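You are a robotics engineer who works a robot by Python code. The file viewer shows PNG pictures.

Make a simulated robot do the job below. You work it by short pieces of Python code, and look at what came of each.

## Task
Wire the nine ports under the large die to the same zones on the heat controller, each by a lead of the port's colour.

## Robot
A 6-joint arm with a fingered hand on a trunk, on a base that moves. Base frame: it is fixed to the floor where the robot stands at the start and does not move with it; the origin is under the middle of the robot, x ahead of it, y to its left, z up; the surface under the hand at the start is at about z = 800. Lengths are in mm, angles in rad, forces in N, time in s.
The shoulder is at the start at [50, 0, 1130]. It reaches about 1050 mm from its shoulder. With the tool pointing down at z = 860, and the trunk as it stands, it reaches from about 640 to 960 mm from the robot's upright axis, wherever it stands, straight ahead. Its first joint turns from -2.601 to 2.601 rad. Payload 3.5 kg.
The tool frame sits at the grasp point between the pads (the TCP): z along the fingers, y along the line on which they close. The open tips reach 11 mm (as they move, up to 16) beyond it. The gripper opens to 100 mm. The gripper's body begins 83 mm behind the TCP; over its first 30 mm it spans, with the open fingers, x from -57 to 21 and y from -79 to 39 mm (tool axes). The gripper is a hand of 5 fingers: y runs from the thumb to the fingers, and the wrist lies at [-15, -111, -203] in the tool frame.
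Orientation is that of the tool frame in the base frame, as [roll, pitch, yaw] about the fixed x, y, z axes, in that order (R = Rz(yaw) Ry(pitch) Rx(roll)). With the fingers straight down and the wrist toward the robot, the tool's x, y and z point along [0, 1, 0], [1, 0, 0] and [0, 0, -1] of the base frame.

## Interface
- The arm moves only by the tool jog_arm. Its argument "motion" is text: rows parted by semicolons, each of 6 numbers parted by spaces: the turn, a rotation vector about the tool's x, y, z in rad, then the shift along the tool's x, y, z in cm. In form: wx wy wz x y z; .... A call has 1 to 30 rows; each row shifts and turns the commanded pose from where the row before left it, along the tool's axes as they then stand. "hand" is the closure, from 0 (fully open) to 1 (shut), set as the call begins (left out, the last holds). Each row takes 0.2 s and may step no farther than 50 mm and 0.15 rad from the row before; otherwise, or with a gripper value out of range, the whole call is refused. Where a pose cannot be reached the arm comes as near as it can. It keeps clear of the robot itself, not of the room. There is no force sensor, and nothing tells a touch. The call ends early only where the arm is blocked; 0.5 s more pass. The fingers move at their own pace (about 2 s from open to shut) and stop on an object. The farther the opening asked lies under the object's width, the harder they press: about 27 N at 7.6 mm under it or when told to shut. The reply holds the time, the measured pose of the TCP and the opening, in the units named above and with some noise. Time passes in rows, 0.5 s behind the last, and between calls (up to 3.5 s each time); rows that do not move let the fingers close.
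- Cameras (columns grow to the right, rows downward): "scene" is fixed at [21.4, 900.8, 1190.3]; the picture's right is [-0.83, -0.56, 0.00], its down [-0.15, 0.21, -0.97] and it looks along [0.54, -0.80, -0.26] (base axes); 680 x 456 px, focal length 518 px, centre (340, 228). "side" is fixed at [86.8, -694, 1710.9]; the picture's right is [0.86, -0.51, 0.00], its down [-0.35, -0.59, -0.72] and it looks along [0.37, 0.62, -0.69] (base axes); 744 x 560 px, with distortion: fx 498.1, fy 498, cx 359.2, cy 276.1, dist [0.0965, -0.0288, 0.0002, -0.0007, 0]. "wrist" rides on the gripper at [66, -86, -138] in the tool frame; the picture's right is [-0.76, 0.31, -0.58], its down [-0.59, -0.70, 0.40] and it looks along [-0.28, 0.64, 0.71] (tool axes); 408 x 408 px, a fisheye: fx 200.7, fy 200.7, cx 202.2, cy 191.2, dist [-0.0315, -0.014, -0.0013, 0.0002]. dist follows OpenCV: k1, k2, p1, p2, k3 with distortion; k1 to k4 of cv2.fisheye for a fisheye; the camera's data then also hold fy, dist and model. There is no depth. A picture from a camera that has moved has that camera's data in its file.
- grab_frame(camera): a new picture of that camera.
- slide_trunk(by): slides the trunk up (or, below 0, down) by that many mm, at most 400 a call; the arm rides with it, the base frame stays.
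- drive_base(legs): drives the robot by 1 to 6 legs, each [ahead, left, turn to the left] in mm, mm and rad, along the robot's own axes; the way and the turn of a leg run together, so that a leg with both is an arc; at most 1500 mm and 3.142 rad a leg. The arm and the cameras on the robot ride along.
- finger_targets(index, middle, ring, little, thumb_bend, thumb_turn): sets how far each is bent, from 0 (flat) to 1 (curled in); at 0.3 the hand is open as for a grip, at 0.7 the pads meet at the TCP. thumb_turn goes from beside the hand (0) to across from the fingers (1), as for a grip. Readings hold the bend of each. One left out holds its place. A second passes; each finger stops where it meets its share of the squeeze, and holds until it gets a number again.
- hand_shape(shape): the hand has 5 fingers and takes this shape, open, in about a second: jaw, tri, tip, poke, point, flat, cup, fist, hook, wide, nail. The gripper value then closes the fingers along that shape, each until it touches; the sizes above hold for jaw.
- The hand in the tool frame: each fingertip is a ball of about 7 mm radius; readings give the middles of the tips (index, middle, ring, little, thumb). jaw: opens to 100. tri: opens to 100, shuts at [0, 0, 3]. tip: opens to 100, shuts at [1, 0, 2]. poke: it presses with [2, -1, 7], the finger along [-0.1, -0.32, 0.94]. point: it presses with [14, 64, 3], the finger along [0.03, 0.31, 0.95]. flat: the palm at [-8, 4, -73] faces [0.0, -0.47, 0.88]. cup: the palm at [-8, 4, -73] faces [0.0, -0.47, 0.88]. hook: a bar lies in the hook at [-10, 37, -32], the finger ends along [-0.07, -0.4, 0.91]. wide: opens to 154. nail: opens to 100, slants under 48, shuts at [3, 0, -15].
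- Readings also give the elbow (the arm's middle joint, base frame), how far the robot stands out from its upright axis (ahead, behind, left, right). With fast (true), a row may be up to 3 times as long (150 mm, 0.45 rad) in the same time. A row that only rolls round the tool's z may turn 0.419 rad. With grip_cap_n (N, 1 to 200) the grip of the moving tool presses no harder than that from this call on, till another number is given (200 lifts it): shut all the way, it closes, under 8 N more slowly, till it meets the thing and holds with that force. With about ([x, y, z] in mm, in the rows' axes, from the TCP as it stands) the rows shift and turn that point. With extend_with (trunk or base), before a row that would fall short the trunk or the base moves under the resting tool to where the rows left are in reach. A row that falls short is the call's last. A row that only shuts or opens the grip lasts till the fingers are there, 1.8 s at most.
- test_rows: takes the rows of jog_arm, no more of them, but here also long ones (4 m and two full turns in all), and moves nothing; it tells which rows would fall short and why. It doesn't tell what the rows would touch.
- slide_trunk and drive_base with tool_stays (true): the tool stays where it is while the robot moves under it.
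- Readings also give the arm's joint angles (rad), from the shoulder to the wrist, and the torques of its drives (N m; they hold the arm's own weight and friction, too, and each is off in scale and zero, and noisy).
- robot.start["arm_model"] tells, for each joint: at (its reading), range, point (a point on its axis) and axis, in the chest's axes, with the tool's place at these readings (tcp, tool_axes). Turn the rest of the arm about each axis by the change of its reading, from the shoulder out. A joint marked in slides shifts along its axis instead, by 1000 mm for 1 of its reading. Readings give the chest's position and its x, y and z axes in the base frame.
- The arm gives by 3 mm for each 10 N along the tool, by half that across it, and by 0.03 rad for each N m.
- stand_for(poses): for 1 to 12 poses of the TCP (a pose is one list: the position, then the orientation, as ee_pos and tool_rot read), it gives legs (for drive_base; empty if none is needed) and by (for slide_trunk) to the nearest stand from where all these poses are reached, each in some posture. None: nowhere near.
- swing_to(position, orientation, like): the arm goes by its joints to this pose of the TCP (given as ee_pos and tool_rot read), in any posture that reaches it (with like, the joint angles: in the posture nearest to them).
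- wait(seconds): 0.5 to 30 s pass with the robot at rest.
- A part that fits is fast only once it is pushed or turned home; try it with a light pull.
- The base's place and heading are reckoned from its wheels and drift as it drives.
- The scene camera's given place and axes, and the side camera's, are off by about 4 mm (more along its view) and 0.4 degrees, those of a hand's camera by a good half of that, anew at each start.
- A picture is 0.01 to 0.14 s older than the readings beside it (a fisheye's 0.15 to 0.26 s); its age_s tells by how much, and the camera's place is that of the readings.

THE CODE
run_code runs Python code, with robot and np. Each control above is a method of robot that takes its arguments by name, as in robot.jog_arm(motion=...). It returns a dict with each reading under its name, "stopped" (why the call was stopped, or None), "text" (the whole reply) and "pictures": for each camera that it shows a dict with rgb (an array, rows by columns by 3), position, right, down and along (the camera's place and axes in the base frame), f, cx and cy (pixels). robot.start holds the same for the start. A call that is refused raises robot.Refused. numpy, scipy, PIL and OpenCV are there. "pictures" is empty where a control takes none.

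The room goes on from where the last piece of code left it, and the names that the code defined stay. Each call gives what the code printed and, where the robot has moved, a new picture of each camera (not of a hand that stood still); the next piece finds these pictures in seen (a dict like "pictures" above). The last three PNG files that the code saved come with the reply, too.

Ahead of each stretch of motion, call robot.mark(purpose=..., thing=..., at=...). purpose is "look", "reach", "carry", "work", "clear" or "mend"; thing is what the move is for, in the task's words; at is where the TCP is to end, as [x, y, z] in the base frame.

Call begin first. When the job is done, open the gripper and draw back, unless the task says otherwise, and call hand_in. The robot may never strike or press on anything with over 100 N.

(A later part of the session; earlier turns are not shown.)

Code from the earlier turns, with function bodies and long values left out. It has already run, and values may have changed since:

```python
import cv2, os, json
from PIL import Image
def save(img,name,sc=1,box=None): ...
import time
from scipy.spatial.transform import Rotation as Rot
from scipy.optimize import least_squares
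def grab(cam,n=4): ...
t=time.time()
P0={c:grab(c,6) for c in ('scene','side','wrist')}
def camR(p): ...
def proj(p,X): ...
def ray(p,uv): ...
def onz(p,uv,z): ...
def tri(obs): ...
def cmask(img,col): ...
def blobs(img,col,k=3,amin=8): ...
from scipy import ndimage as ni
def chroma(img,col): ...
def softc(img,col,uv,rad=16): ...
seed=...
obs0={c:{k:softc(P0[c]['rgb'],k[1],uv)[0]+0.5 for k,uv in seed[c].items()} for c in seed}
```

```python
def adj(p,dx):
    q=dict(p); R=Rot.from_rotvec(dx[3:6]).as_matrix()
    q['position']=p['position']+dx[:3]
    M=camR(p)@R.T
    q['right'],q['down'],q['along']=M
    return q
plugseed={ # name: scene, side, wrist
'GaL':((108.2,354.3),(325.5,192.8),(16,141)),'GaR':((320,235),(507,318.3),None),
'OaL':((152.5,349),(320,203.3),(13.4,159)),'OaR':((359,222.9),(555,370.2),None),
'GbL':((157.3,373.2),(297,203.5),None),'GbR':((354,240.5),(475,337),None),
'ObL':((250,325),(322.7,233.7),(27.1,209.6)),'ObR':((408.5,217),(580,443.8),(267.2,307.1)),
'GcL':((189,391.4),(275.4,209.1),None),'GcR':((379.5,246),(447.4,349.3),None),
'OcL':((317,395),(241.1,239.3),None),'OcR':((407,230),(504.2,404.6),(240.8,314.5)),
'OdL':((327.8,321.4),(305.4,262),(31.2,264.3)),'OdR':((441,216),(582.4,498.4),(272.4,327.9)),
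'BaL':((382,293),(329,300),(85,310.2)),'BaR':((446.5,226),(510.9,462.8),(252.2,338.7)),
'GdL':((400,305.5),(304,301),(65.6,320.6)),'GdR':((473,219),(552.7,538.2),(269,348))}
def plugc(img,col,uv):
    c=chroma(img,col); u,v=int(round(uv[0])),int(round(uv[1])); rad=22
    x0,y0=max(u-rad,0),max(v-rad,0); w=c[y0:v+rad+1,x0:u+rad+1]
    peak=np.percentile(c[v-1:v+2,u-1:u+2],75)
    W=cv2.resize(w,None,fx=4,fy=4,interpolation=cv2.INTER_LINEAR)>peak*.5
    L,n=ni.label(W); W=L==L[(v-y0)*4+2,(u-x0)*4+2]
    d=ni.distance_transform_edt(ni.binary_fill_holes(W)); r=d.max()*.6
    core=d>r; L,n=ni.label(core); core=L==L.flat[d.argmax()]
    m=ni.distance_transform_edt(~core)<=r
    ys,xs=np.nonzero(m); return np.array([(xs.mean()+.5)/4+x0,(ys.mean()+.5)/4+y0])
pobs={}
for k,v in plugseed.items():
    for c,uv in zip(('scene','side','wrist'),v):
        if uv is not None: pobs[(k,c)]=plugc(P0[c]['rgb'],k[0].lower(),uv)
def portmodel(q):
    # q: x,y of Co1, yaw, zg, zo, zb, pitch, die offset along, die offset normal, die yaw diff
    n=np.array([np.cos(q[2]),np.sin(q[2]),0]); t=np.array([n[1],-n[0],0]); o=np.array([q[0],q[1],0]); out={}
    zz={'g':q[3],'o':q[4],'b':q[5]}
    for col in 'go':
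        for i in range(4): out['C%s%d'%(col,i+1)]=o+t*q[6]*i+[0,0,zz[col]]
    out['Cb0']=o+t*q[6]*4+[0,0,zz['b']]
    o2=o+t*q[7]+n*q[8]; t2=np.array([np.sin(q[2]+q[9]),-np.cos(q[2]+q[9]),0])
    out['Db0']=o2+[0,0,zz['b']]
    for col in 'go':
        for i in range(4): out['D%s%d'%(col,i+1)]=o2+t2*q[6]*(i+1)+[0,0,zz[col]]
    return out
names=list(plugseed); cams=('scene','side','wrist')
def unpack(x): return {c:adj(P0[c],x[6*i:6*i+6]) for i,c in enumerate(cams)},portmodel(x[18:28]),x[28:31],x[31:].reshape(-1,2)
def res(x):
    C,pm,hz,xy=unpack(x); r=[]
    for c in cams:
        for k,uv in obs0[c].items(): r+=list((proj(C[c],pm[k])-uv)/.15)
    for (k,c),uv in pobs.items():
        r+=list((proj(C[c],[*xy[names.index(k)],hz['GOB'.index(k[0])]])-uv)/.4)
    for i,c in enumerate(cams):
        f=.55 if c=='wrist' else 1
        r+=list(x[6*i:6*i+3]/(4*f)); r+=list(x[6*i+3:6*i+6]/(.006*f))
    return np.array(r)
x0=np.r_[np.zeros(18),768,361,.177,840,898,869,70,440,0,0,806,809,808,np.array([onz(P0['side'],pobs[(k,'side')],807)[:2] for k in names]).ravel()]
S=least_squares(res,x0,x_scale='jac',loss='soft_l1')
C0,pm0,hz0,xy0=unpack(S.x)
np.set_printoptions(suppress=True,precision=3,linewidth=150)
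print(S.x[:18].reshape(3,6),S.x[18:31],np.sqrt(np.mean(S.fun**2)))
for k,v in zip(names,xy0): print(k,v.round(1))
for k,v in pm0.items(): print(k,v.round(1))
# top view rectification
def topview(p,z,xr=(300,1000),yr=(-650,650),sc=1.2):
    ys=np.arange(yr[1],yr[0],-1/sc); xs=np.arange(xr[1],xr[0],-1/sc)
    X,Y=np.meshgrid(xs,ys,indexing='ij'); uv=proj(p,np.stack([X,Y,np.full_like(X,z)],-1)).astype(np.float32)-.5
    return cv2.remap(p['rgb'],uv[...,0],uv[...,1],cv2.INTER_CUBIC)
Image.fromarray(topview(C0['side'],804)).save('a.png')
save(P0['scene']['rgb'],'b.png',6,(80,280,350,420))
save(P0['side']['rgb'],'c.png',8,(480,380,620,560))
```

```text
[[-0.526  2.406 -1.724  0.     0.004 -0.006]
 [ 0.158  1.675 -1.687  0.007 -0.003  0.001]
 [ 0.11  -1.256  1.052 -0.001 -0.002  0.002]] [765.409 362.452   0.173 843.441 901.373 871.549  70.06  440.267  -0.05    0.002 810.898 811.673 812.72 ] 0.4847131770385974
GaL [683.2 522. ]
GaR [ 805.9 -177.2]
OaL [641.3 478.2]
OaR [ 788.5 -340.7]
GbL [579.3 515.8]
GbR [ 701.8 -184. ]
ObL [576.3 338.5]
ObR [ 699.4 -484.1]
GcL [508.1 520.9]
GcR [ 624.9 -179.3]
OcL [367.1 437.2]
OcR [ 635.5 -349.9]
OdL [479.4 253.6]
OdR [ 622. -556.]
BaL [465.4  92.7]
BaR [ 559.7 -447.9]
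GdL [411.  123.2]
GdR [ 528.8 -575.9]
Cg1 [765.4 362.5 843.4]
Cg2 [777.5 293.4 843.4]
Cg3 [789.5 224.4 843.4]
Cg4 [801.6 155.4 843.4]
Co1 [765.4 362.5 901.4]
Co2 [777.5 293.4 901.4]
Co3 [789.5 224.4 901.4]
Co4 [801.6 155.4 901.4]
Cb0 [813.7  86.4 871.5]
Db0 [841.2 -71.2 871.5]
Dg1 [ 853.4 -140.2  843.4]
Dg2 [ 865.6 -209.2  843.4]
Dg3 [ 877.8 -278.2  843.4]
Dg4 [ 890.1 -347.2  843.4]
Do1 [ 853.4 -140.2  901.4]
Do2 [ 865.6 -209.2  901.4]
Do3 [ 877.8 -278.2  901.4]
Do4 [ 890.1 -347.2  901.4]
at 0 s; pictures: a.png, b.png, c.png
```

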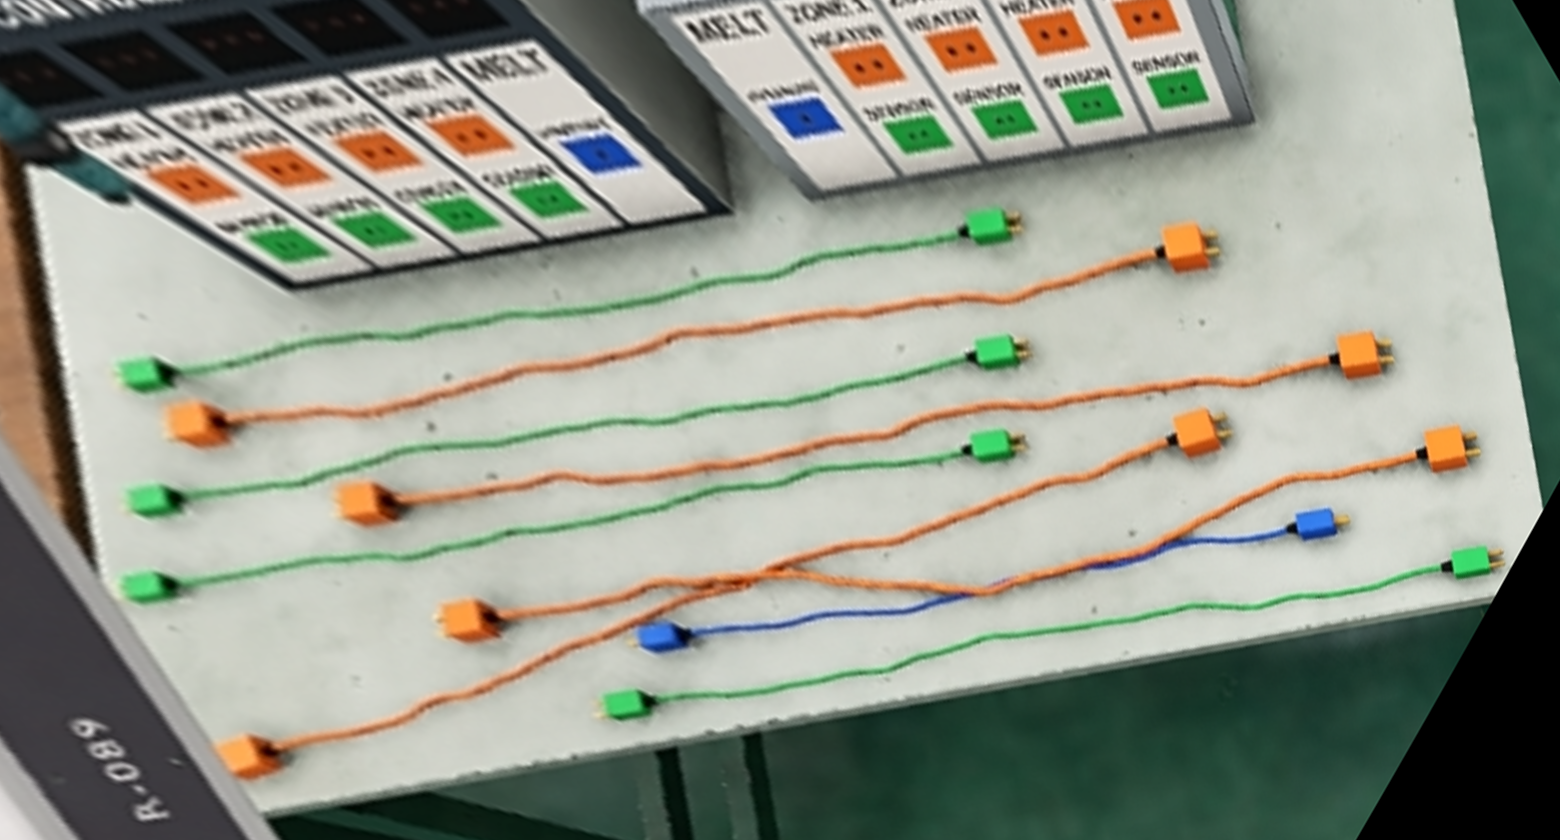

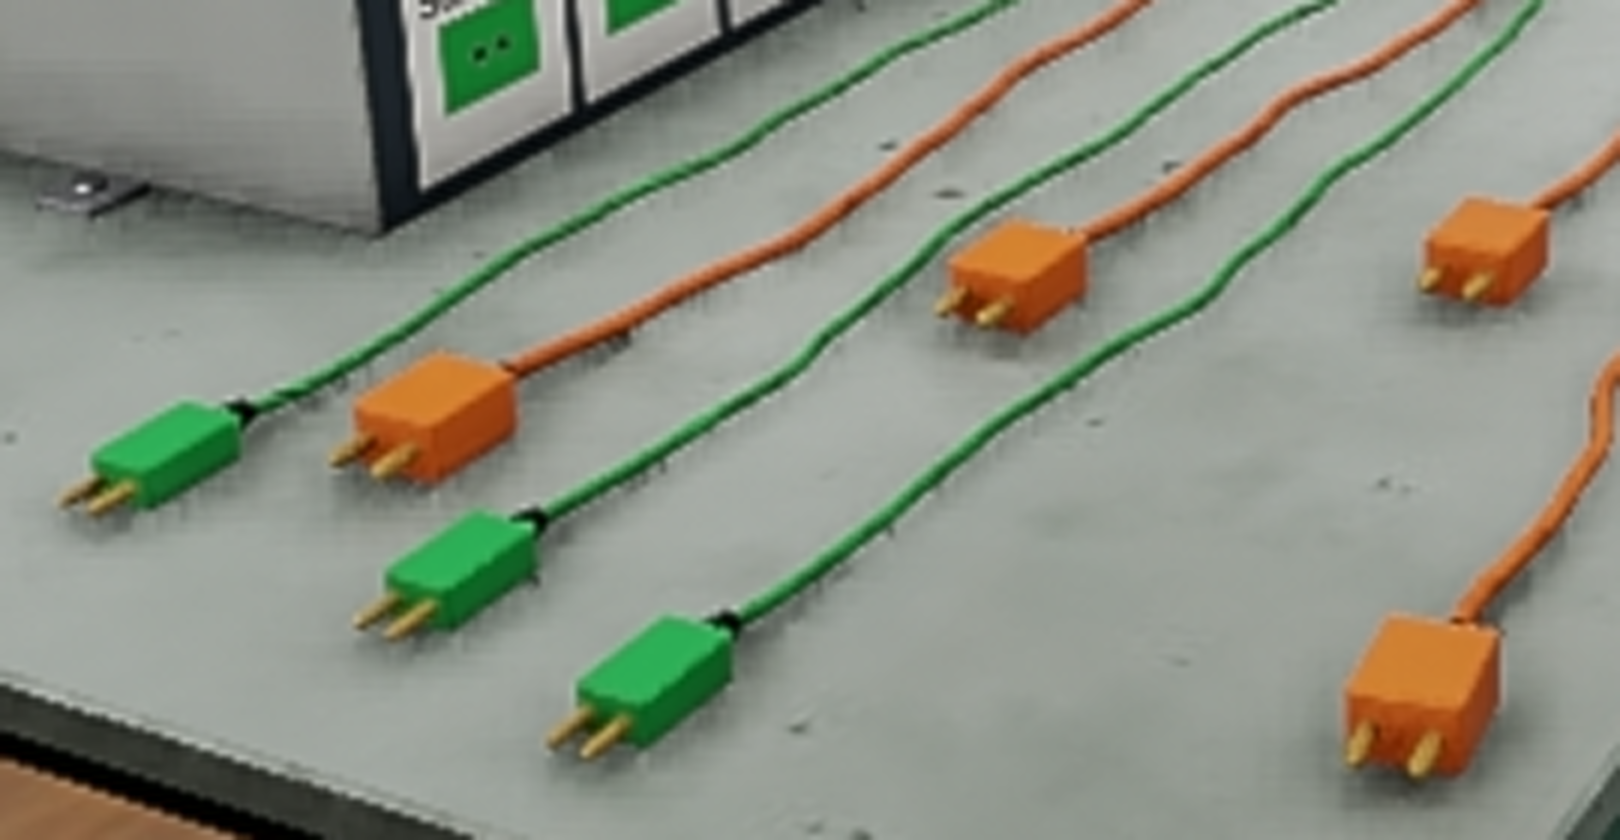

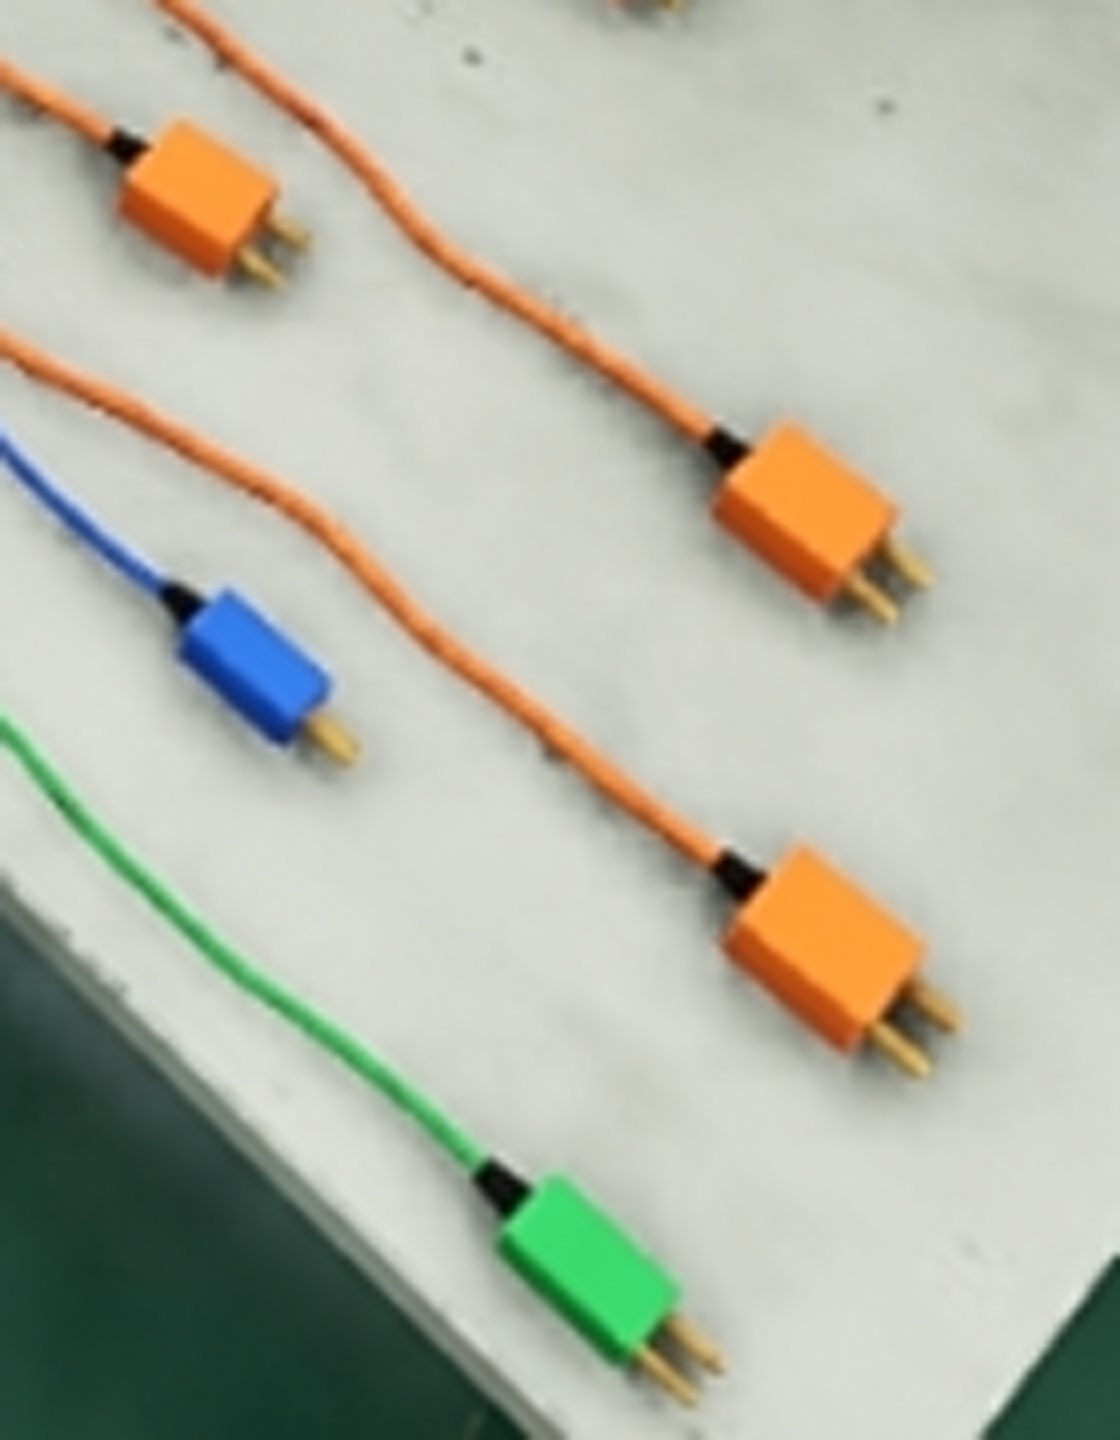

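```python
# plug frame: origin body centre, x toward pins, z up
DIM={'G':dict(L=32,W=20,H=13,sp=10,pr=1.8,pl=14),'O':dict(L=33,W=29,H=20,sp=15,pr=2.3,pl=14),'B':dict(L=32,W=18,H=16,sp=0,pr=3,pl=14)}
def sdf_soft(d,s): return np.clip(.5-d/s,0,1)
def poly_cov(G,pts):
    # signed distance to convex polygon (approx), G (...,2)
    c=pts.mean(0); d=np.full(G.shape[:-1],-1e9)
    for i in range(len(pts)):
        a,b=pts[i],pts[(i+1)%len(pts)]; e=b-a; n=np.array([e[1],-e[0]]); l=np.linalg.norm(n)
        if l<1e-6: continue
        n/=l
        if n@(c-a)>0: n=-n
        d=np.maximum(d,(G-a)@n)
    return d
def seg_d(G,a,b,ra,rb):
    e=b-a; t=np.clip(((G-a)@e)/max(e@e,1e-9),0,1)
    return np.linalg.norm(G-a-t[...,None]*e,axis=-1)-(ra+(rb-ra)*t)
def pxscale(p,X):
    d=X-p['position']; u=np.cross(d,[.3,.2,1.]); u/=np.linalg.norm(u); v=np.cross(d,u); v/=np.linalg.norm(v)
    q=proj(p,np.array([X,X+u,X+v])); return .5*(np.linalg.norm(q[1]-q[0])+np.linalg.norm(q[2]-q[0]))
def render(p,pos,R,D,box,ss=3,blur=.6,pins=True):
    x0,y0,x1,y1=box
    G=np.stack(np.meshgrid(x0+(np.arange((x1-x0)*ss)+.5)/ss,y0+(np.arange((y1-y0)*ss)+.5)/ss),-1)
    h=np.array([D['L'],D['W'],D['H']])/2; cl=R.T@(p['position']-pos); s=1/ss
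    W=lambda v:pos+np.asarray(v,float)@R.T
    k=pxscale(p,pos)
    faces=[]
    for ax in range(3):
        sg=np.sign(cl[ax]); o=[a for a in range(3) if a!=ax]; V=np.zeros((4,3)); V[:,ax]=sg*h[ax]
        V[:,o[0]]=np.array([1,1,-1,-1])*h[o[0]]; V[:,o[1]]=np.array([1,-1,-1,1])*h[o[1]]
        faces.append(sdf_soft(poly_cov(G,proj(p,W(V))),s)*(abs(cl[ax])>h[ax]))
    tot=sum(faces); faces=[f/np.maximum(tot,1) for f in faces]; body=np.minimum(tot,1)
    pin=np.zeros_like(body)
    if pins:
      for y in ([-D['sp']/2,D['sp']/2] if D['sp'] else [0]):
        q=proj(p,W([[h[0],y,0],[h[0]+D['pl']-D['pr']*1.5,y,0],[h[0]+D['pl']-D['pr']*.5,y,0]]))
        pin=np.maximum(pin,sdf_soft(np.minimum(seg_d(G,q[0],q[1],D['pr']*k,D['pr']*k),seg_d(G,q[1],q[2],D['pr']*k,D['pr']*k*.5)),s))
    q=proj(p,W([[-h[0]-1,0,0],[-h[0]-7,0,0]])); boot=sdf_soft(seg_d(G,q[0],q[1],4*k,3*k),s)
    if cl[0]>h[0]: faces=[f*(1-pin) for f in faces]
    else: pin=pin*(1-body)
    if cl[0]<-h[0]: faces=[f*(1-boot) for f in faces]
    else: boot=boot*(1-body)
    Ls=np.stack(faces+[pin,boot],-1).astype(np.float32)
    Ls=np.stack([ni.gaussian_filter(Ls[...,i],blur*ss) for i in range(5)],-1)
    return Ls.reshape(y1-y0,ss,x1-x0,ss,5).mean((1,3))
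def plugbox(p,pos,R,D,m=4):
    V=np.array([[a,b*D['W']/2,c*D['H']/2] for a in(-D['L']/2-3,D['L']/2+D['pl']) for b in(-1,1) for c in(-1,1)])
    q=proj(p,pos+V@R.T); H,Wd=p['rgb'].shape[:2]
    return (max(int(q[:,0].min()-m),0),max(int(q[:,1].min()-m),0),min(int(q[:,0].max()+m+1),Wd),min(int(q[:,1].max()+m+1),H))
class View:
    def __init__(s,p,pos,R,D,mask=None,pins=True,blur=.6,lw=.35):
        s.p=p; s.box=b=plugbox(p,pos,R,D); s.pins=pins; s.blur=blur
        s.img=p['rgb'][b[1]:b[3],b[0]:b[2]].astype(float)
        L=render(p,pos,R,D,b,pins=pins,blur=blur); cov=L[...,:4].sum(-1)
        w=ni.binary_dilation(cov>.3,iterations=3).astype(float)
        # leave out cord side
        q=proj(p,pos+np.array([[-D['L']/2-3,0,0],[-D['L']/2-30,0,0]])@R.T); G=np.stack(np.meshgrid(np.arange(b[0],b[2])+.5,np.arange(b[1],b[3])+.5),-1)
        k=pxscale(p,pos); w*=~((seg_d(G,q[0],q[1],4*k+1,7*k+1)<0)&(cov<.6))
        if mask is not None: w*=mask[b[1]:b[3],b[0]:b[2]]
        s.w=w; s.sel=w>0; s.cov=cov
        T=np.array([[1,1,1],[1,-1,0],[1,1,-2]],float); T/=np.linalg.norm(T,axis=1)[:,None]
        s.Y=(s.img@T.T)[s.sel]; s.wl=(lw*(.4+.6*(cov>.9)))[s.sel]; s.T=T
    def res(s,pos,R,D,p=None,full=False):
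        L=render(p or s.p,pos,R,D,s.box,pins=s.pins,blur=s.blur); A=np.concatenate([L,1-L.sum(-1,keepdims=True)],-1); a=A[s.sel]
        M=a.T@a+1e-3*np.eye(6); c=np.linalg.solve(M,a.T@s.Y+1e-3*s.Y.mean(0)); r=a@c-s.Y; r[:,0]*=s.wl
        if full: return np.clip(A@c@s.T,0,255)
        return r.ravel()/8
def Rz(a): return Rot.from_euler('z',a).as_matrix()
def wire(p,pos,R,D,box,sc,im,color=(255,0,255)):
    h=np.array([D['L'],D['W'],D['H']])/2; cl=R.T@(p['position']-pos)
    f=lambda V:((proj(p,pos+np.array(V,float)@R.T)-box[:2])*sc-.5)
    for ax in range(3):
        if abs(cl[ax])<h[ax]: continue
        sg=np.sign(cl[ax]); o=[a for a in range(3) if a!=ax]; V=np.zeros((4,3)); V[:,ax]=sg*h[ax]
        V[:,o[0]]=np.array([1,1,-1,-1])*h[o[0]]; V[:,o[1]]=np.array([1,-1,-1,1])*h[o[1]]
        cv2.polylines(im,[np.round(f(V)*16).astype(np.int32)],True,color,1,cv2.LINE_AA,4)
    for y in ([-D['sp']/2,D['sp']/2] if D['sp'] else [0]):
        cv2.polylines(im,[np.round(f([[h[0],y,0],[h[0]+D['pl'],y,0]])*16).astype(np.int32)],False,color,1,cv2.LINE_AA,4)
    return im
def crop(p,box,sc):
    b=box; img=p['rgb']; pad=200; img=np.pad(img,((pad,pad),(pad,pad),(0,0)))
    return cv2.resize(img[b[1]+pad:b[3]+pad,b[0]+pad:b[2]+pad],None,fx=sc,fy=sc,interpolation=cv2.INTER_CUBIC)
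def tile(ims,ncol):
    h=max(i.shape[0] for i in ims); w=max(i.shape[1] for i in ims); nr=-(-len(ims)//ncol); T=np.zeros((nr*(h+4),ncol*(w+4),3),np.uint8)
    for j,i in enumerate(ims): T[(j//ncol)*(h+4):(j//ncol)*(h+4)+i.shape[0],(j%ncol)*(w+4):(j%ncol)*(w+4)+i.shape[1]]=i
    return T
PL={k:np.r_[xy0[i],hz0['GOB'.index(k[0])],(np.pi/2 if k[2]=='L' else -np.pi/2)+.14] for i,k in enumerate(names)}
def fitposes(k,D,views=('scene','side'),it=2):
    x=PL[k].copy()
    for _ in range(it):
        Vs=[View(C0[c],x[:3],Rz(x[3]),D) for c in views if not(c=='wrist' and (k,c) not in pobs)]
        x=least_squares(lambda x:np.concatenate([v.res(x[:3],Rz(x[3]),D) for v in Vs]),x,x_scale=[1,1,1,.05],diff_step=None,max_nfev=12,loss='soft_l1',jac=lambda x:numjac(lambda x:np.concatenate([v.res(x[:3],Rz(x[3]),D) for v in Vs]),x,[.2,.2,.2,.01])).x
    return x
def numjac(f,x,st):
    f0=f(x); J=np.zeros((len(f0),len(x)))
    for i in range(len(x)):
        y=np.array(x,float); y[i]+=st[i]; J[:,i]=(f(y)-f0)/st[i]
    return J
def gn(f,x,st,it=8,c=2.):
    x=np.array(x,float); st=np.array(st,float); lam=1e-3
    cost=lambda r:np.sum(np.sqrt(1+(r/c)**2))
    r=f(x)
    for i in range(it):
        J=numjac(f,x,st)*st; w=1/np.sqrt(1+(r/c)**2); H=J.T@(J*w[:,None]); g=J.T@(w*r); ok=False
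        for t in range(5):
            d=-np.linalg.solve(H+lam*np.diag(np.diag(H)+1e-9),g)
            for m in (1.6,1):
                r2=f(x+d*st*m)
                if cost(r2)<cost(r): ok=True; break
            if ok: x=x+d*st*m; r=r2; lam/=3; break
            lam*=10
        if not ok or np.abs(d).max()<.05: break
    return x,r,np.linalg.inv(H+1e-9*np.eye(len(x)))*np.outer(st,st)
t=time.time()
keys=['L','W','H','sp','pr','pl']
for T_ in 'GOB':
    ks=[k for k in names if k[0]==T_]
    for rep in range(3):
        D=DIM[T_]; VV={}
        for k in ks:
            x=PL[k]; VV[k]=Vs=[View(C0[c],x[:3],Rz(x[3]),D) for c in ('scene','side')]
            PL[k]=gn(lambda x:np.concatenate([v.res(x[:3],Rz(x[3]),D) for v in Vs]),x,[.2,.2,.2,.01],4)[0]
        def f(d):
            D2=dict(zip(keys,d[:6])); 
            if T_=='B': D2['sp']=0
            return np.concatenate([v.res(PL[k][:3]+Rz(PL[k][3])[:,0]*d[6],Rz(PL[k][3]),D2) for k in ks for v in VV[k]])
        d=gn(f,[D[a] for a in keys]+[0],[.2,.2,.2,.2,.1,.2,.2],3)[0]; DIM[T_]=dict(zip(keys,d[:6].round(2)))
        if T_=='B': DIM[T_]['sp']=0
    print(T_,{a:float(b) for a,b in DIM[T_].items()},time.time()-t)
for k in names: print(k,PL[k].round(2),np.degrees(PL[k][3]).round(1))
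for c,nm in (('scene','a.png'),('side','b.png')):
    ims=[]
    for k in names:
        x=PL[k]; q=proj(C0[c],x[:3]).astype(int); b=np.array([q[0]-22,q[1]-22,q[0]+22,q[1]+22])
        ims.append(wire(C0[c],x[:3],Rz(x[3]),DIM[k[0]],b,6,crop(C0[c],b,6)))
    Image.fromarray(tile(ims,6)).save(nm)
```

```text
G {'L': 30.06, 'W': 18.35, 'H': 10.1, 'sp': 9.3, 'pr': 2.04, 'pl': 12.84} 16.27026391029358
O {'L': 29.82, 'W': 25.09, 'H': 15.05, 'sp': 13.82, 'pr': 2.15, 'pl': 12.86} 38.26315999031067
B {'L': 29.97, 'W': 15.59, 'H': 12.68, 'sp': 0.0, 'pr': 2.78, 'pl': 14.08} 41.614481925964355
GaL [685.22 523.11 807.71   1.75] 100.3
GaR [ 807.77 -177.08  808.11   -1.4 ] -80.3
OaL [642.8  476.72 810.47   1.76] 100.9
OaR [ 788.59 -340.81  810.86   -1.38] -78.9
GbL [581.35 516.35 807.77   1.73] 99.4
GbR [ 703.4  -183.78  808.16   -1.39] -79.6
ObL [577.66 337.01 810.57   1.74] 99.5
ObR [ 699.43 -484.26  811.09   -1.41] -80.8
GcL [509.9  521.49 807.68   1.73] 99.0
GcR [ 626.03 -179.69  808.02   -1.39] -79.8
OcL [368.42 435.04 809.73   1.91] 109.5
OcR [ 635.07 -350.33  811.34   -1.28] -73.3
OdL [480.7  251.86 810.33   1.78] 102.2
OdR [ 621.19 -556.13  812.31   -1.37] -78.8
BaL [467.14  93.32 809.15   1.73] 99.0
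BaR [ 560.45 -448.93  809.55   -1.38] -79.4
GdL [412.03 123.57 807.69   1.72] 98.4
GdR [ 529.25 -576.71  808.24   -1.39] -79.7
at 0 s; pictures: a.png, b.png
```

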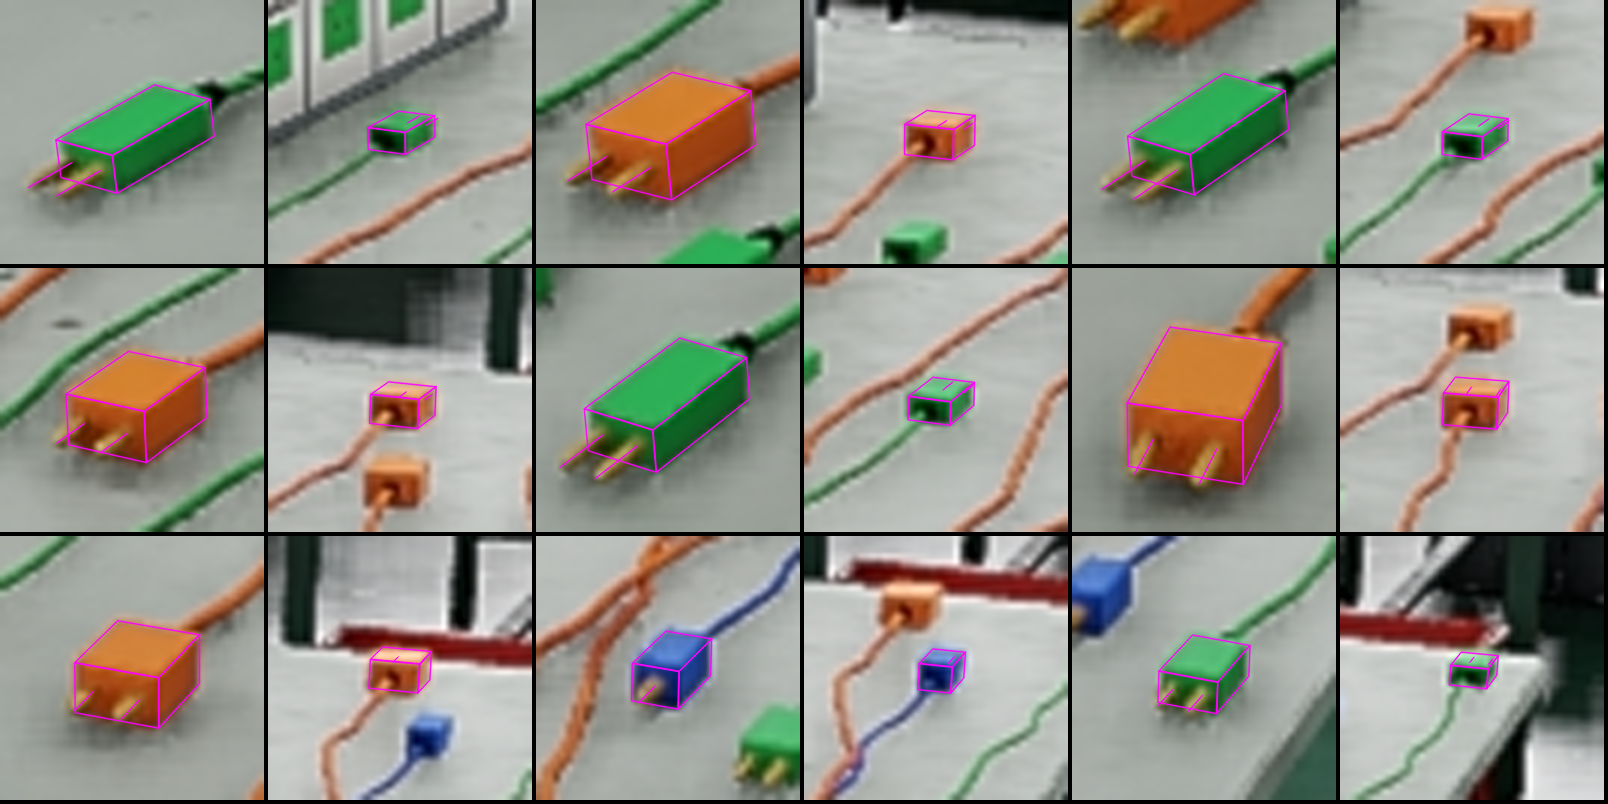

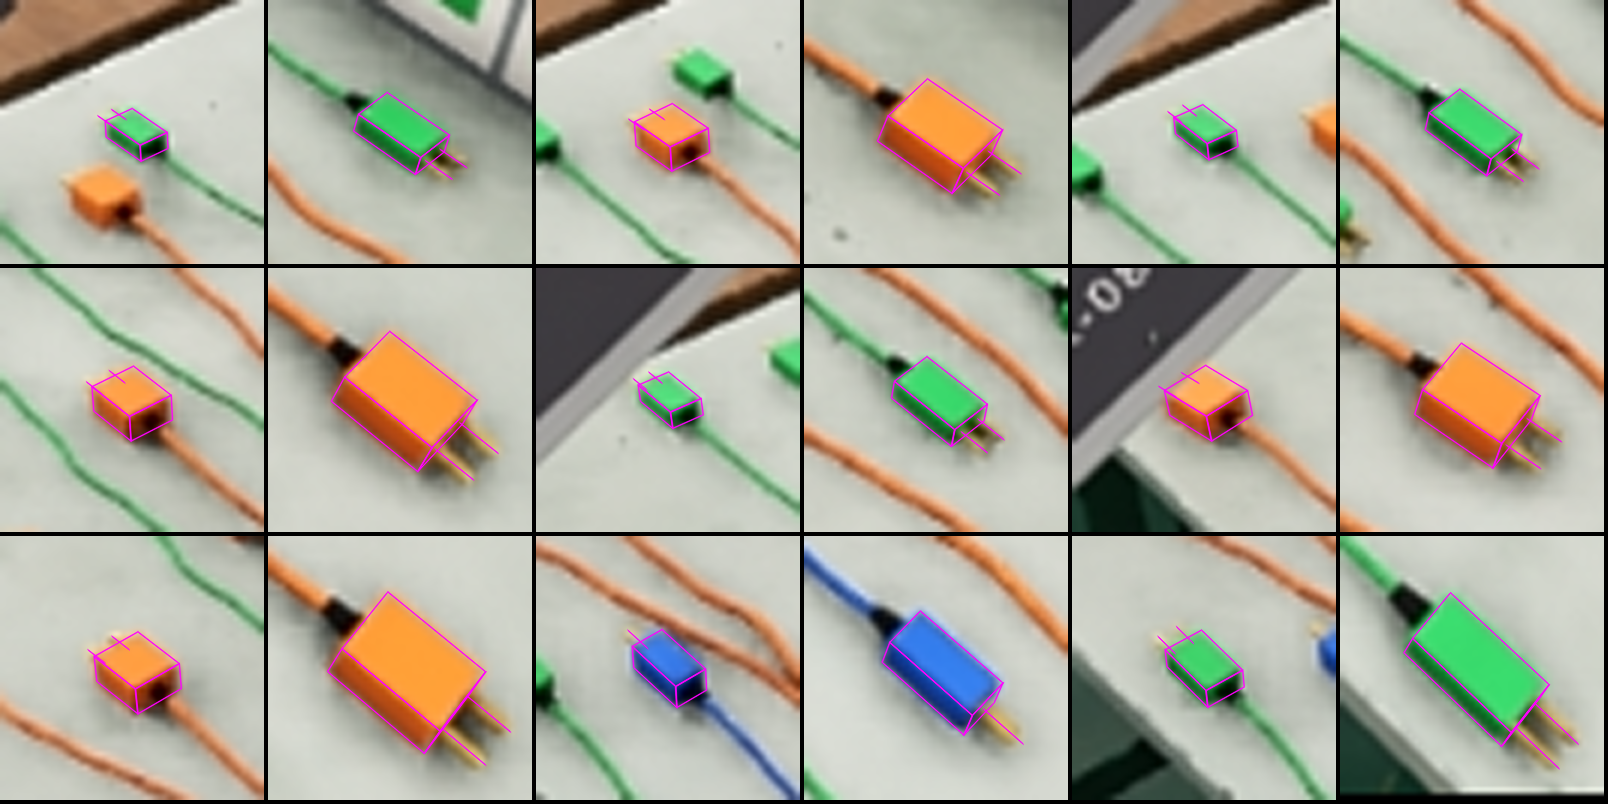

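```python
AM=robot.start['arm_model']
def fk_chest(q):
    T=np.eye(4); pts=[]
    for i in range(7):
        a=np.array(AM['axis'][i]); p=np.array(AM['point'][i]); d=q[i]-AM['at'][i]; M=np.eye(4)
        if np.linalg.norm(a)>0:
            a=a/np.linalg.norm(a)
            if AM['slides'][i]: M[:3,3]=a*d*1000
            else: R=Rot.from_rotvec(a*d).as_matrix(); M[:3,:3]=R; M[:3,3]=p-R@p
        pts.append(T[:3,:3]@p+T[:3,3]); T=T@M
    R0=np.array(AM['tool_axes']).T; u,_,vt=np.linalg.svd(R0); R0=u@vt
    return T[:3,:3]@np.array(AM['tcp'])+T[:3,3],T[:3,:3]@R0,pts
def ik(pos,R,base=(0,0,0),zc=1129,q0=None):
    Rb=Rz(base[2]); pc=Rb.T@(pos-np.array([base[0],base[1],zc])); Rc=Rb.T@R
    idx=[0,1,3,4,5,6]; q=np.array(AM['at'] if q0 is None else q0,float)
    def f(x):
        qq=q.copy(); qq[idx]=x; p,Rr,_=fk_chest(qq); return np.r_[p-pc,200*Rot.from_matrix(Rr@Rc.T).as_rotvec()]
    s=least_squares(f,q[idx]); q[idx]=s.x; return q
def ikA(pos,R,base=(0,0,0),zc=1129,sg=-1):
    # analytic seed
    Rb=Rz(base[2]); w=Rb.T@(pos+R@np.array([-15,-111,-203.])-np.array([base[0],base[1],zc]))-np.array([50.9,-.9,0])
    q=np.array(AM['at'],float); q[0]=-np.arctan2(w[1],w[0]); q[1]=np.pi/2+np.arctan2(w[2],np.hypot(w[0],w[1])); q[3]=(np.linalg.norm(w)-480)/1000
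    fa=w/np.linalg.norm(w); ax=Rb.T@R@np.array([0,.6012,.7991]); left=np.cross([0,0,1],fa); left/=np.linalg.norm(left); dn=np.cross(left,fa)
    q[5]=-np.arccos(fa@ax); q[4]=np.arctan2(ax@left,ax@dn)
    best=None
    for r in np.linspace(-3,3,13):
        q[6]=r; e=Rot.from_matrix(fk_chest(q)[1].T@Rb.T@R).magnitude()
        if best is None or e<best[0]: best=(e,r)
    q[6]=best[1]
    return ik(pos,R,base,zc,q)
def gripR(kind,phi):
    c,s_=np.cos(phi),np.sin(phi)   # tool axes in plug frame (f,l,u) as columns
    if kind=='A': return np.array([[c,0,s_],[0,-1,0],[s_,0,-c]]).T
    return np.array([[-c,0,s_],[0,1,0],[-s_,0,-c]]).T
PHI={'A':np.radians(32),'B':np.radians(45)}
YAW=S.x[20]; nrm=np.array([np.cos(YAW),np.sin(YAW),0]); tan=np.array([nrm[1],-nrm[0],0])
def sd(X): X=np.asarray(X)[...,:3]; return np.stack([(X-pm0['Cg1'])@tan,-(X-pm0['Cg1'])@nrm,X[...,2]],-1)
for kind in 'AB':
    print(kind)
    for k in names:
        print(' ',k,sd(PL[k]).round(0),ikA(PL[k][:3],Rz(PL[k][3])@gripR(kind,PHI[kind]),zc=1200).round(2))
    for k in ('Cg1','Cg4','Cb0','Db0','Dg1','Dg2','Dg3','Dg4','Co1','Do4'):
        print(' ',k,ikA(pm0[k]-18*nrm,Rz(YAW)@gripR(kind,PHI[kind]),zc=1200).round(2))
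def onpanel(p,uv,d=0):
    r=ray(p,uv); t=((pm0['Cg1']-d*nrm-p['position'])@nrm)/(r@nrm); return p['position']+r*t
for nm,uv in dict(ctlTR=(350+948/8,130+502/8),ctlBR=(350+850/8,130+1090/8),ctlBL=(350+118/8,130+600/8),dieTL=(460+195/8,210+178/8),dieTR=(460+1432/8,210+893/8),dieBR=(460+1213/8,210+1275/8)).items():
    print(nm,sd(onpanel(C0['side'],uv)).round(1))
print('term1',sd(tri([(C0['side'],(460+720/8,210+100/8)),(C0['scene'],(815/3,120+98/3))])[0]))
print('table', [sd(onz(C0['side'],uv,803)).round(0) for uv in [(220+1572/3,120+745/3),(220+1150/3,120+1318/3),(220+985/3,120+1310/3),(220+25/3,120+378/3),(220+400/3,120+140/3)]])
```

```text
A
  GaL [-172.   51.  808.] [-0.61  1.24  0.    0.23  0.31 -0.44  0.4 ]
  GaR [539.  51. 808.] [ 0.05  1.31  0.    0.4  -0.61 -1.88  3.1 ]
  OaL [-134.  101.  810.] [-0.59  1.22  0.    0.17  0.38 -0.43  0.31]
  OaR [697.  98. 811.] [ 0.24  1.31  0.    0.4  -0.7  -1.75  2.93]
  GbL [-183.  155.  808.] [-0.71  1.2   0.    0.15  0.13 -0.37  0.64]
  GbR [527. 155. 808.] [ 0.06  1.27  0.    0.3  -0.61 -1.84  3.1 ]
  ObL [ -7. 189. 811.] [-0.43  1.13  0.    0.05  0.66 -0.42 -0.06]
  ObR [823. 211. 811.] [ 0.44  1.3   0.    0.37 -0.76 -1.64  2.81]
  GcL [-201.  224.  808.] [-0.81  1.17  0.    0.1  -0.09 -0.34  0.91]
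  GcR [510. 231. 808.] [ 0.06  1.24  0.    0.22 -0.61 -1.81  3.12]
  OcL [-140.  379.  810.] [-0.85  1.04  0.   -0.04  0.36 -0.23  0.38]
  OcR [680. 251. 811.] [ 0.3   1.26  0.    0.24 -0.76 -1.61  2.85]
  OdL [ 60. 299. 810.] [-0.31  1.02  0.   -0.05  0.99 -0.45 -0.5 ]
  OdR [880. 300. 812.] [ 0.56  1.29  0.    0.33 -0.81 -1.52  2.71]
  BaL [214. 340. 809.] [ 0.13  0.97  0.   -0.08  1.09 -0.7  -0.88]
  BaR [764. 342. 810.] [ 0.48  1.25  0.    0.23 -0.78 -1.56  2.81]
  GdL [174. 389. 808.] [ 0.04  0.87  0.   -0.13  1.23 -0.59 -0.98]
  GdR [884. 394. 808.] [ 0.66  1.26  0.    0.27 -0.83 -1.45  2.68]
  Cg1 [-0.68  1.31  0.    0.26 -0.86 -1.31  2.5 ]
  Cg4 [-0.39  1.28  0.    0.19 -0.88 -1.08  2.33]
  Cb0 [-0.28  1.32  0.    0.17 -0.85 -1.03  2.22]
  Db0 [-0.02  1.32  0.    0.18 -0.79 -0.85  2.01]
  Dg1 [ 0.08  1.28  0.    0.2  -0.77 -0.75  1.94]
  Dg2 [ 0.18  1.29  0.    0.22 -0.71 -0.69  1.82]
  Dg3 [ 0.28  1.3   0.    0.24 -0.64 -0.64  1.7 ]
  Dg4 [ 0.36  1.31  0.    0.28 -0.56 -0.61  1.57]
  Co1 [-0.68  1.39  0.    0.25 -0.84 -1.37  2.44]
  Do4 [ 0.36  1.39  0.    0.26 -0.5  -0.67  1.51]
B
  GaL [-172.   51.  808.] [-0.77  1.32  0.    0.55 -0.18 -2.27 -2.32]
  GaR [539.  51. 808.] [ 0.48  1.24  0.    0.32  1.03 -1.25 -0.73]
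  OaL [-134.  101.  810.] [-0.77  1.3   0.    0.49 -0.19 -2.26 -2.33]
  OaR [697.  98. 811.] [ 0.66  1.27  0.    0.39  0.98 -1.43 -0.81]
  GbL [-183.  155.  808.] [-0.84  1.3   0.    0.48 -0.08 -2.26 -2.21]
  GbR [527. 155. 808.] [ 0.56  1.2   0.    0.24  1.02 -1.3  -0.81]
  ObL [ -7. 189. 811.] [-0.69  1.26  0.    0.36 -0.23 -2.2  -2.38]
  ObR [823. 211. 811.] [ 0.86  1.28  0.    0.42  0.94 -1.57 -0.89]
  GcL [-201.  224.  808.] [-0.9   1.28  0.    0.44 -0.01 -2.25 -2.12]
  GcR [510. 231. 808.] [ 0.62  1.17  0.    0.18  1.02 -1.33 -0.87]
  OcL [-140.  379.  810.] [-1.03  1.23  0.    0.29 -0.07 -2.2  -2.19]
  OcR [680. 251. 811.] [ 0.79  1.24  0.    0.31  0.92 -1.59 -0.96]
  OdL [ 60. 299. 810.] [-0.7   1.2   0.    0.23 -0.26 -2.14 -2.41]
  OdR [880. 300. 812.] [ 0.98  1.29  0.    0.43  0.89 -1.69 -0.98]
  BaL [214. 340. 809.] [-0.48  1.14  0.    0.14 -0.39 -2.04 -2.55]
  BaR [764. 342. 810.] [ 0.97  1.24  0.    0.32  0.9  -1.64 -1.  ]
  GdL [174. 389. 808.] [-0.58  1.12  0.    0.12 -0.3  -2.05 -2.44]
  GdR [884. 394. 808.] [ 1.08  1.27  0.    0.4   0.86 -1.75 -1.04]
  Cg1 [-0.31  1.33  0.    0.46  0.79 -1.91 -1.12]
  Cg4 [-0.08  1.33  0.    0.45  0.66 -2.06 -1.3 ]
  Cb0 [-0.    1.36  0.    0.46  0.62 -2.13 -1.35]
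  Db0 [ 0.16  1.37  0.    0.5   0.5  -2.22 -1.51]
  Dg1 [ 0.23  1.35  0.    0.53  0.43 -2.23 -1.6 ]
  Dg2 [ 0.3   1.35  0.    0.56  0.37 -2.26 -1.67]
  Dg3 [ 0.36  1.36  0.    0.59  0.32 -2.29 -1.73]
  Dg4 [ 0.41  1.37  0.    0.63  0.26 -2.31 -1.8 ]
  Co1 [-0.31  1.39  0.    0.45  0.81 -1.95 -1.07]
  Do4 [ 0.41  1.42  0.    0.62  0.27 -2.36 -1.78]
ctlTR [ 327.4    0.  1039.7]
ctlBR [330.6   0.  807.2]
ctlBL [-45.5   0.  807.2]
dieTL [392.6   0.  959.8]
dieTR [769.6  -0.  961.1]
dieBR [769.5   0.  806. ]
term1 [ 507.427  -70.899 1022.72 ]
table [array([ 942., -217.,  803.]), array([951., 357., 803.]), array([894., 421., 803.]), array([-149.,  421.,  803.]), array([-247., -123.,  803.])]
at 0 s; pictures: none, as the robot has not moved
```

```python
def gripR(kind,phi):
    c,s_=np.cos(phi),np.sin(phi)
    if kind=='A': return np.array([[c,0,s_],[0,-1,0],[s_,0,-c]]).T
    return np.array([[-c,0,-s_],[0,1,0],[s_,0,-c]]).T
for kind in 'B':
    for k in names:
        print(' ',k,sd(PL[k]).round(0),ikA(PL[k][:3],Rz(PL[k][3])@gripR(kind,PHI[kind]),zc=1200).round(2))
    for k in ('Cg1','Cg4','Cb0','Db0','Dg1','Dg2','Dg3','Dg4','Co1','Do4'):
        print(' ',k,ikA(pm0[k]-18*nrm,Rz(YAW)@gripR(kind,PHI[kind]),zc=1200).round(2))
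save(P0['side']['rgb'],'a.png',8,(290,50,440,190))
save(P0['scene']['rgb'],'b.png',8,(280,0,430,125))
print(robot.test_rows(motion='0 0 0 0 0 1'))
```

```text
GaL [-172.   51.  808.] [-0.49  1.3   0.    0.42  0.84 -1.81 -3.12]
  GaR [539.  51. 808.] [ 0.1   1.21  0.    0.19 -0.96 -0.49  0.16]
  OaL [-134.  101.  810.] [-0.47  1.29  0.    0.37  0.82 -1.82  3.13]
  OaR [697.  98. 811.] [ 0.37  1.22  0.    0.21 -0.56 -0.3  -0.38]
  GbL [-183.  155.  808.] [-0.55  1.27  0.    0.33  0.86 -1.74 -3.1 ]
  GbR [527. 155. 808.] [ 0.14  1.15  0.    0.1  -1.04 -0.42  0.23]
  ObL [ -7. 189. 811.] [-0.33  1.24  0.    0.25  0.75 -1.87  3.02]
  ObR [823. 211. 811.] [ 0.62  1.22  0.    0.2   0.1  -0.25 -1.14]
  GcL [-201.  224.  808.] [-0.61  1.25  0.    0.28  0.88 -1.68 -3.07]
  GcR [510. 231. 808.] [ 0.15  1.08  0.    0.03 -1.17 -0.38  0.36]
  OcL [-140.  379.  810.] [-0.64  1.19  0.    0.15  0.81 -1.74  3.07]
  OcR [680. 251. 811.] [ 0.52  1.14  0.    0.08  0.3  -0.18 -1.36]
  OdL [ 60. 299. 810.] [-0.25  1.19  0.    0.15  0.67 -1.9   2.89]
  OdR [880. 300. 812.] [ 0.8   1.21  0.    0.19  0.67 -0.32 -1.81]
  BaL [214. 340. 809.] [ 0.04  1.16  0.    0.12  0.5  -2.    2.68]
  BaR [764. 342. 810.] [ 0.73  1.13  0.    0.08  0.68 -0.22 -1.79]
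  GdL [174. 389. 808.] [-0.02  1.12  0.    0.07  0.54 -1.93  2.71]
  GdR [884. 394. 808.] [ 0.93  1.18  0.    0.15  0.9  -0.38 -2.1 ]
  Cg1 [-0.37  1.26  0.    0.18  0.97 -0.62 -2.28]
  Cg4 [-0.03  1.26  0.    0.17  1.05 -0.89 -2.53]
  Cb0 [ 0.08  1.3   0.    0.18  1.02 -1.01 -2.55]
  Db0 [ 0.3   1.32  0.    0.23  1.02 -1.2  -2.65]
  Dg1 [ 0.39  1.3   0.    0.27  1.02 -1.26 -2.72]
  Dg2 [ 0.47  1.31  0.    0.31  1.   -1.33 -2.75]
  Dg3 [ 0.53  1.33  0.    0.36  0.99 -1.4  -2.78]
  Dg4 [ 0.6   1.34  0.    0.4   0.98 -1.45 -2.8 ]
  Co1 [-0.37  1.34  0.    0.16  0.87 -0.67 -2.16]
  Do4 [ 0.6   1.4   0.    0.39  0.98 -1.49 -2.75]
{'stopped': None, 'text': 'every row is in reach\nfingertips at the last pose, as now bent (base frame): [[669.0, 83.0, 1147.0], [671.0, 66.0, 1143.0], [671.0, 49.0, 1147.0], [667.0, 34.0, 1168.0], [556.0, 77.0, 1144.0]]', 'every row is in reach': '', 'fingertips at the last pose, as now bent (base frame)': [[669.0, 83.0, 1147.0], [671.0, 66.0, 1143.0], [671.0, 49.0, 1147.0], [667.0, 34.0, 1168.0], [556.0, 77.0, 1144.0]], 'pictures': {}}
at 0 s; pictures: scene, wrist, side, a.png, b.png
```

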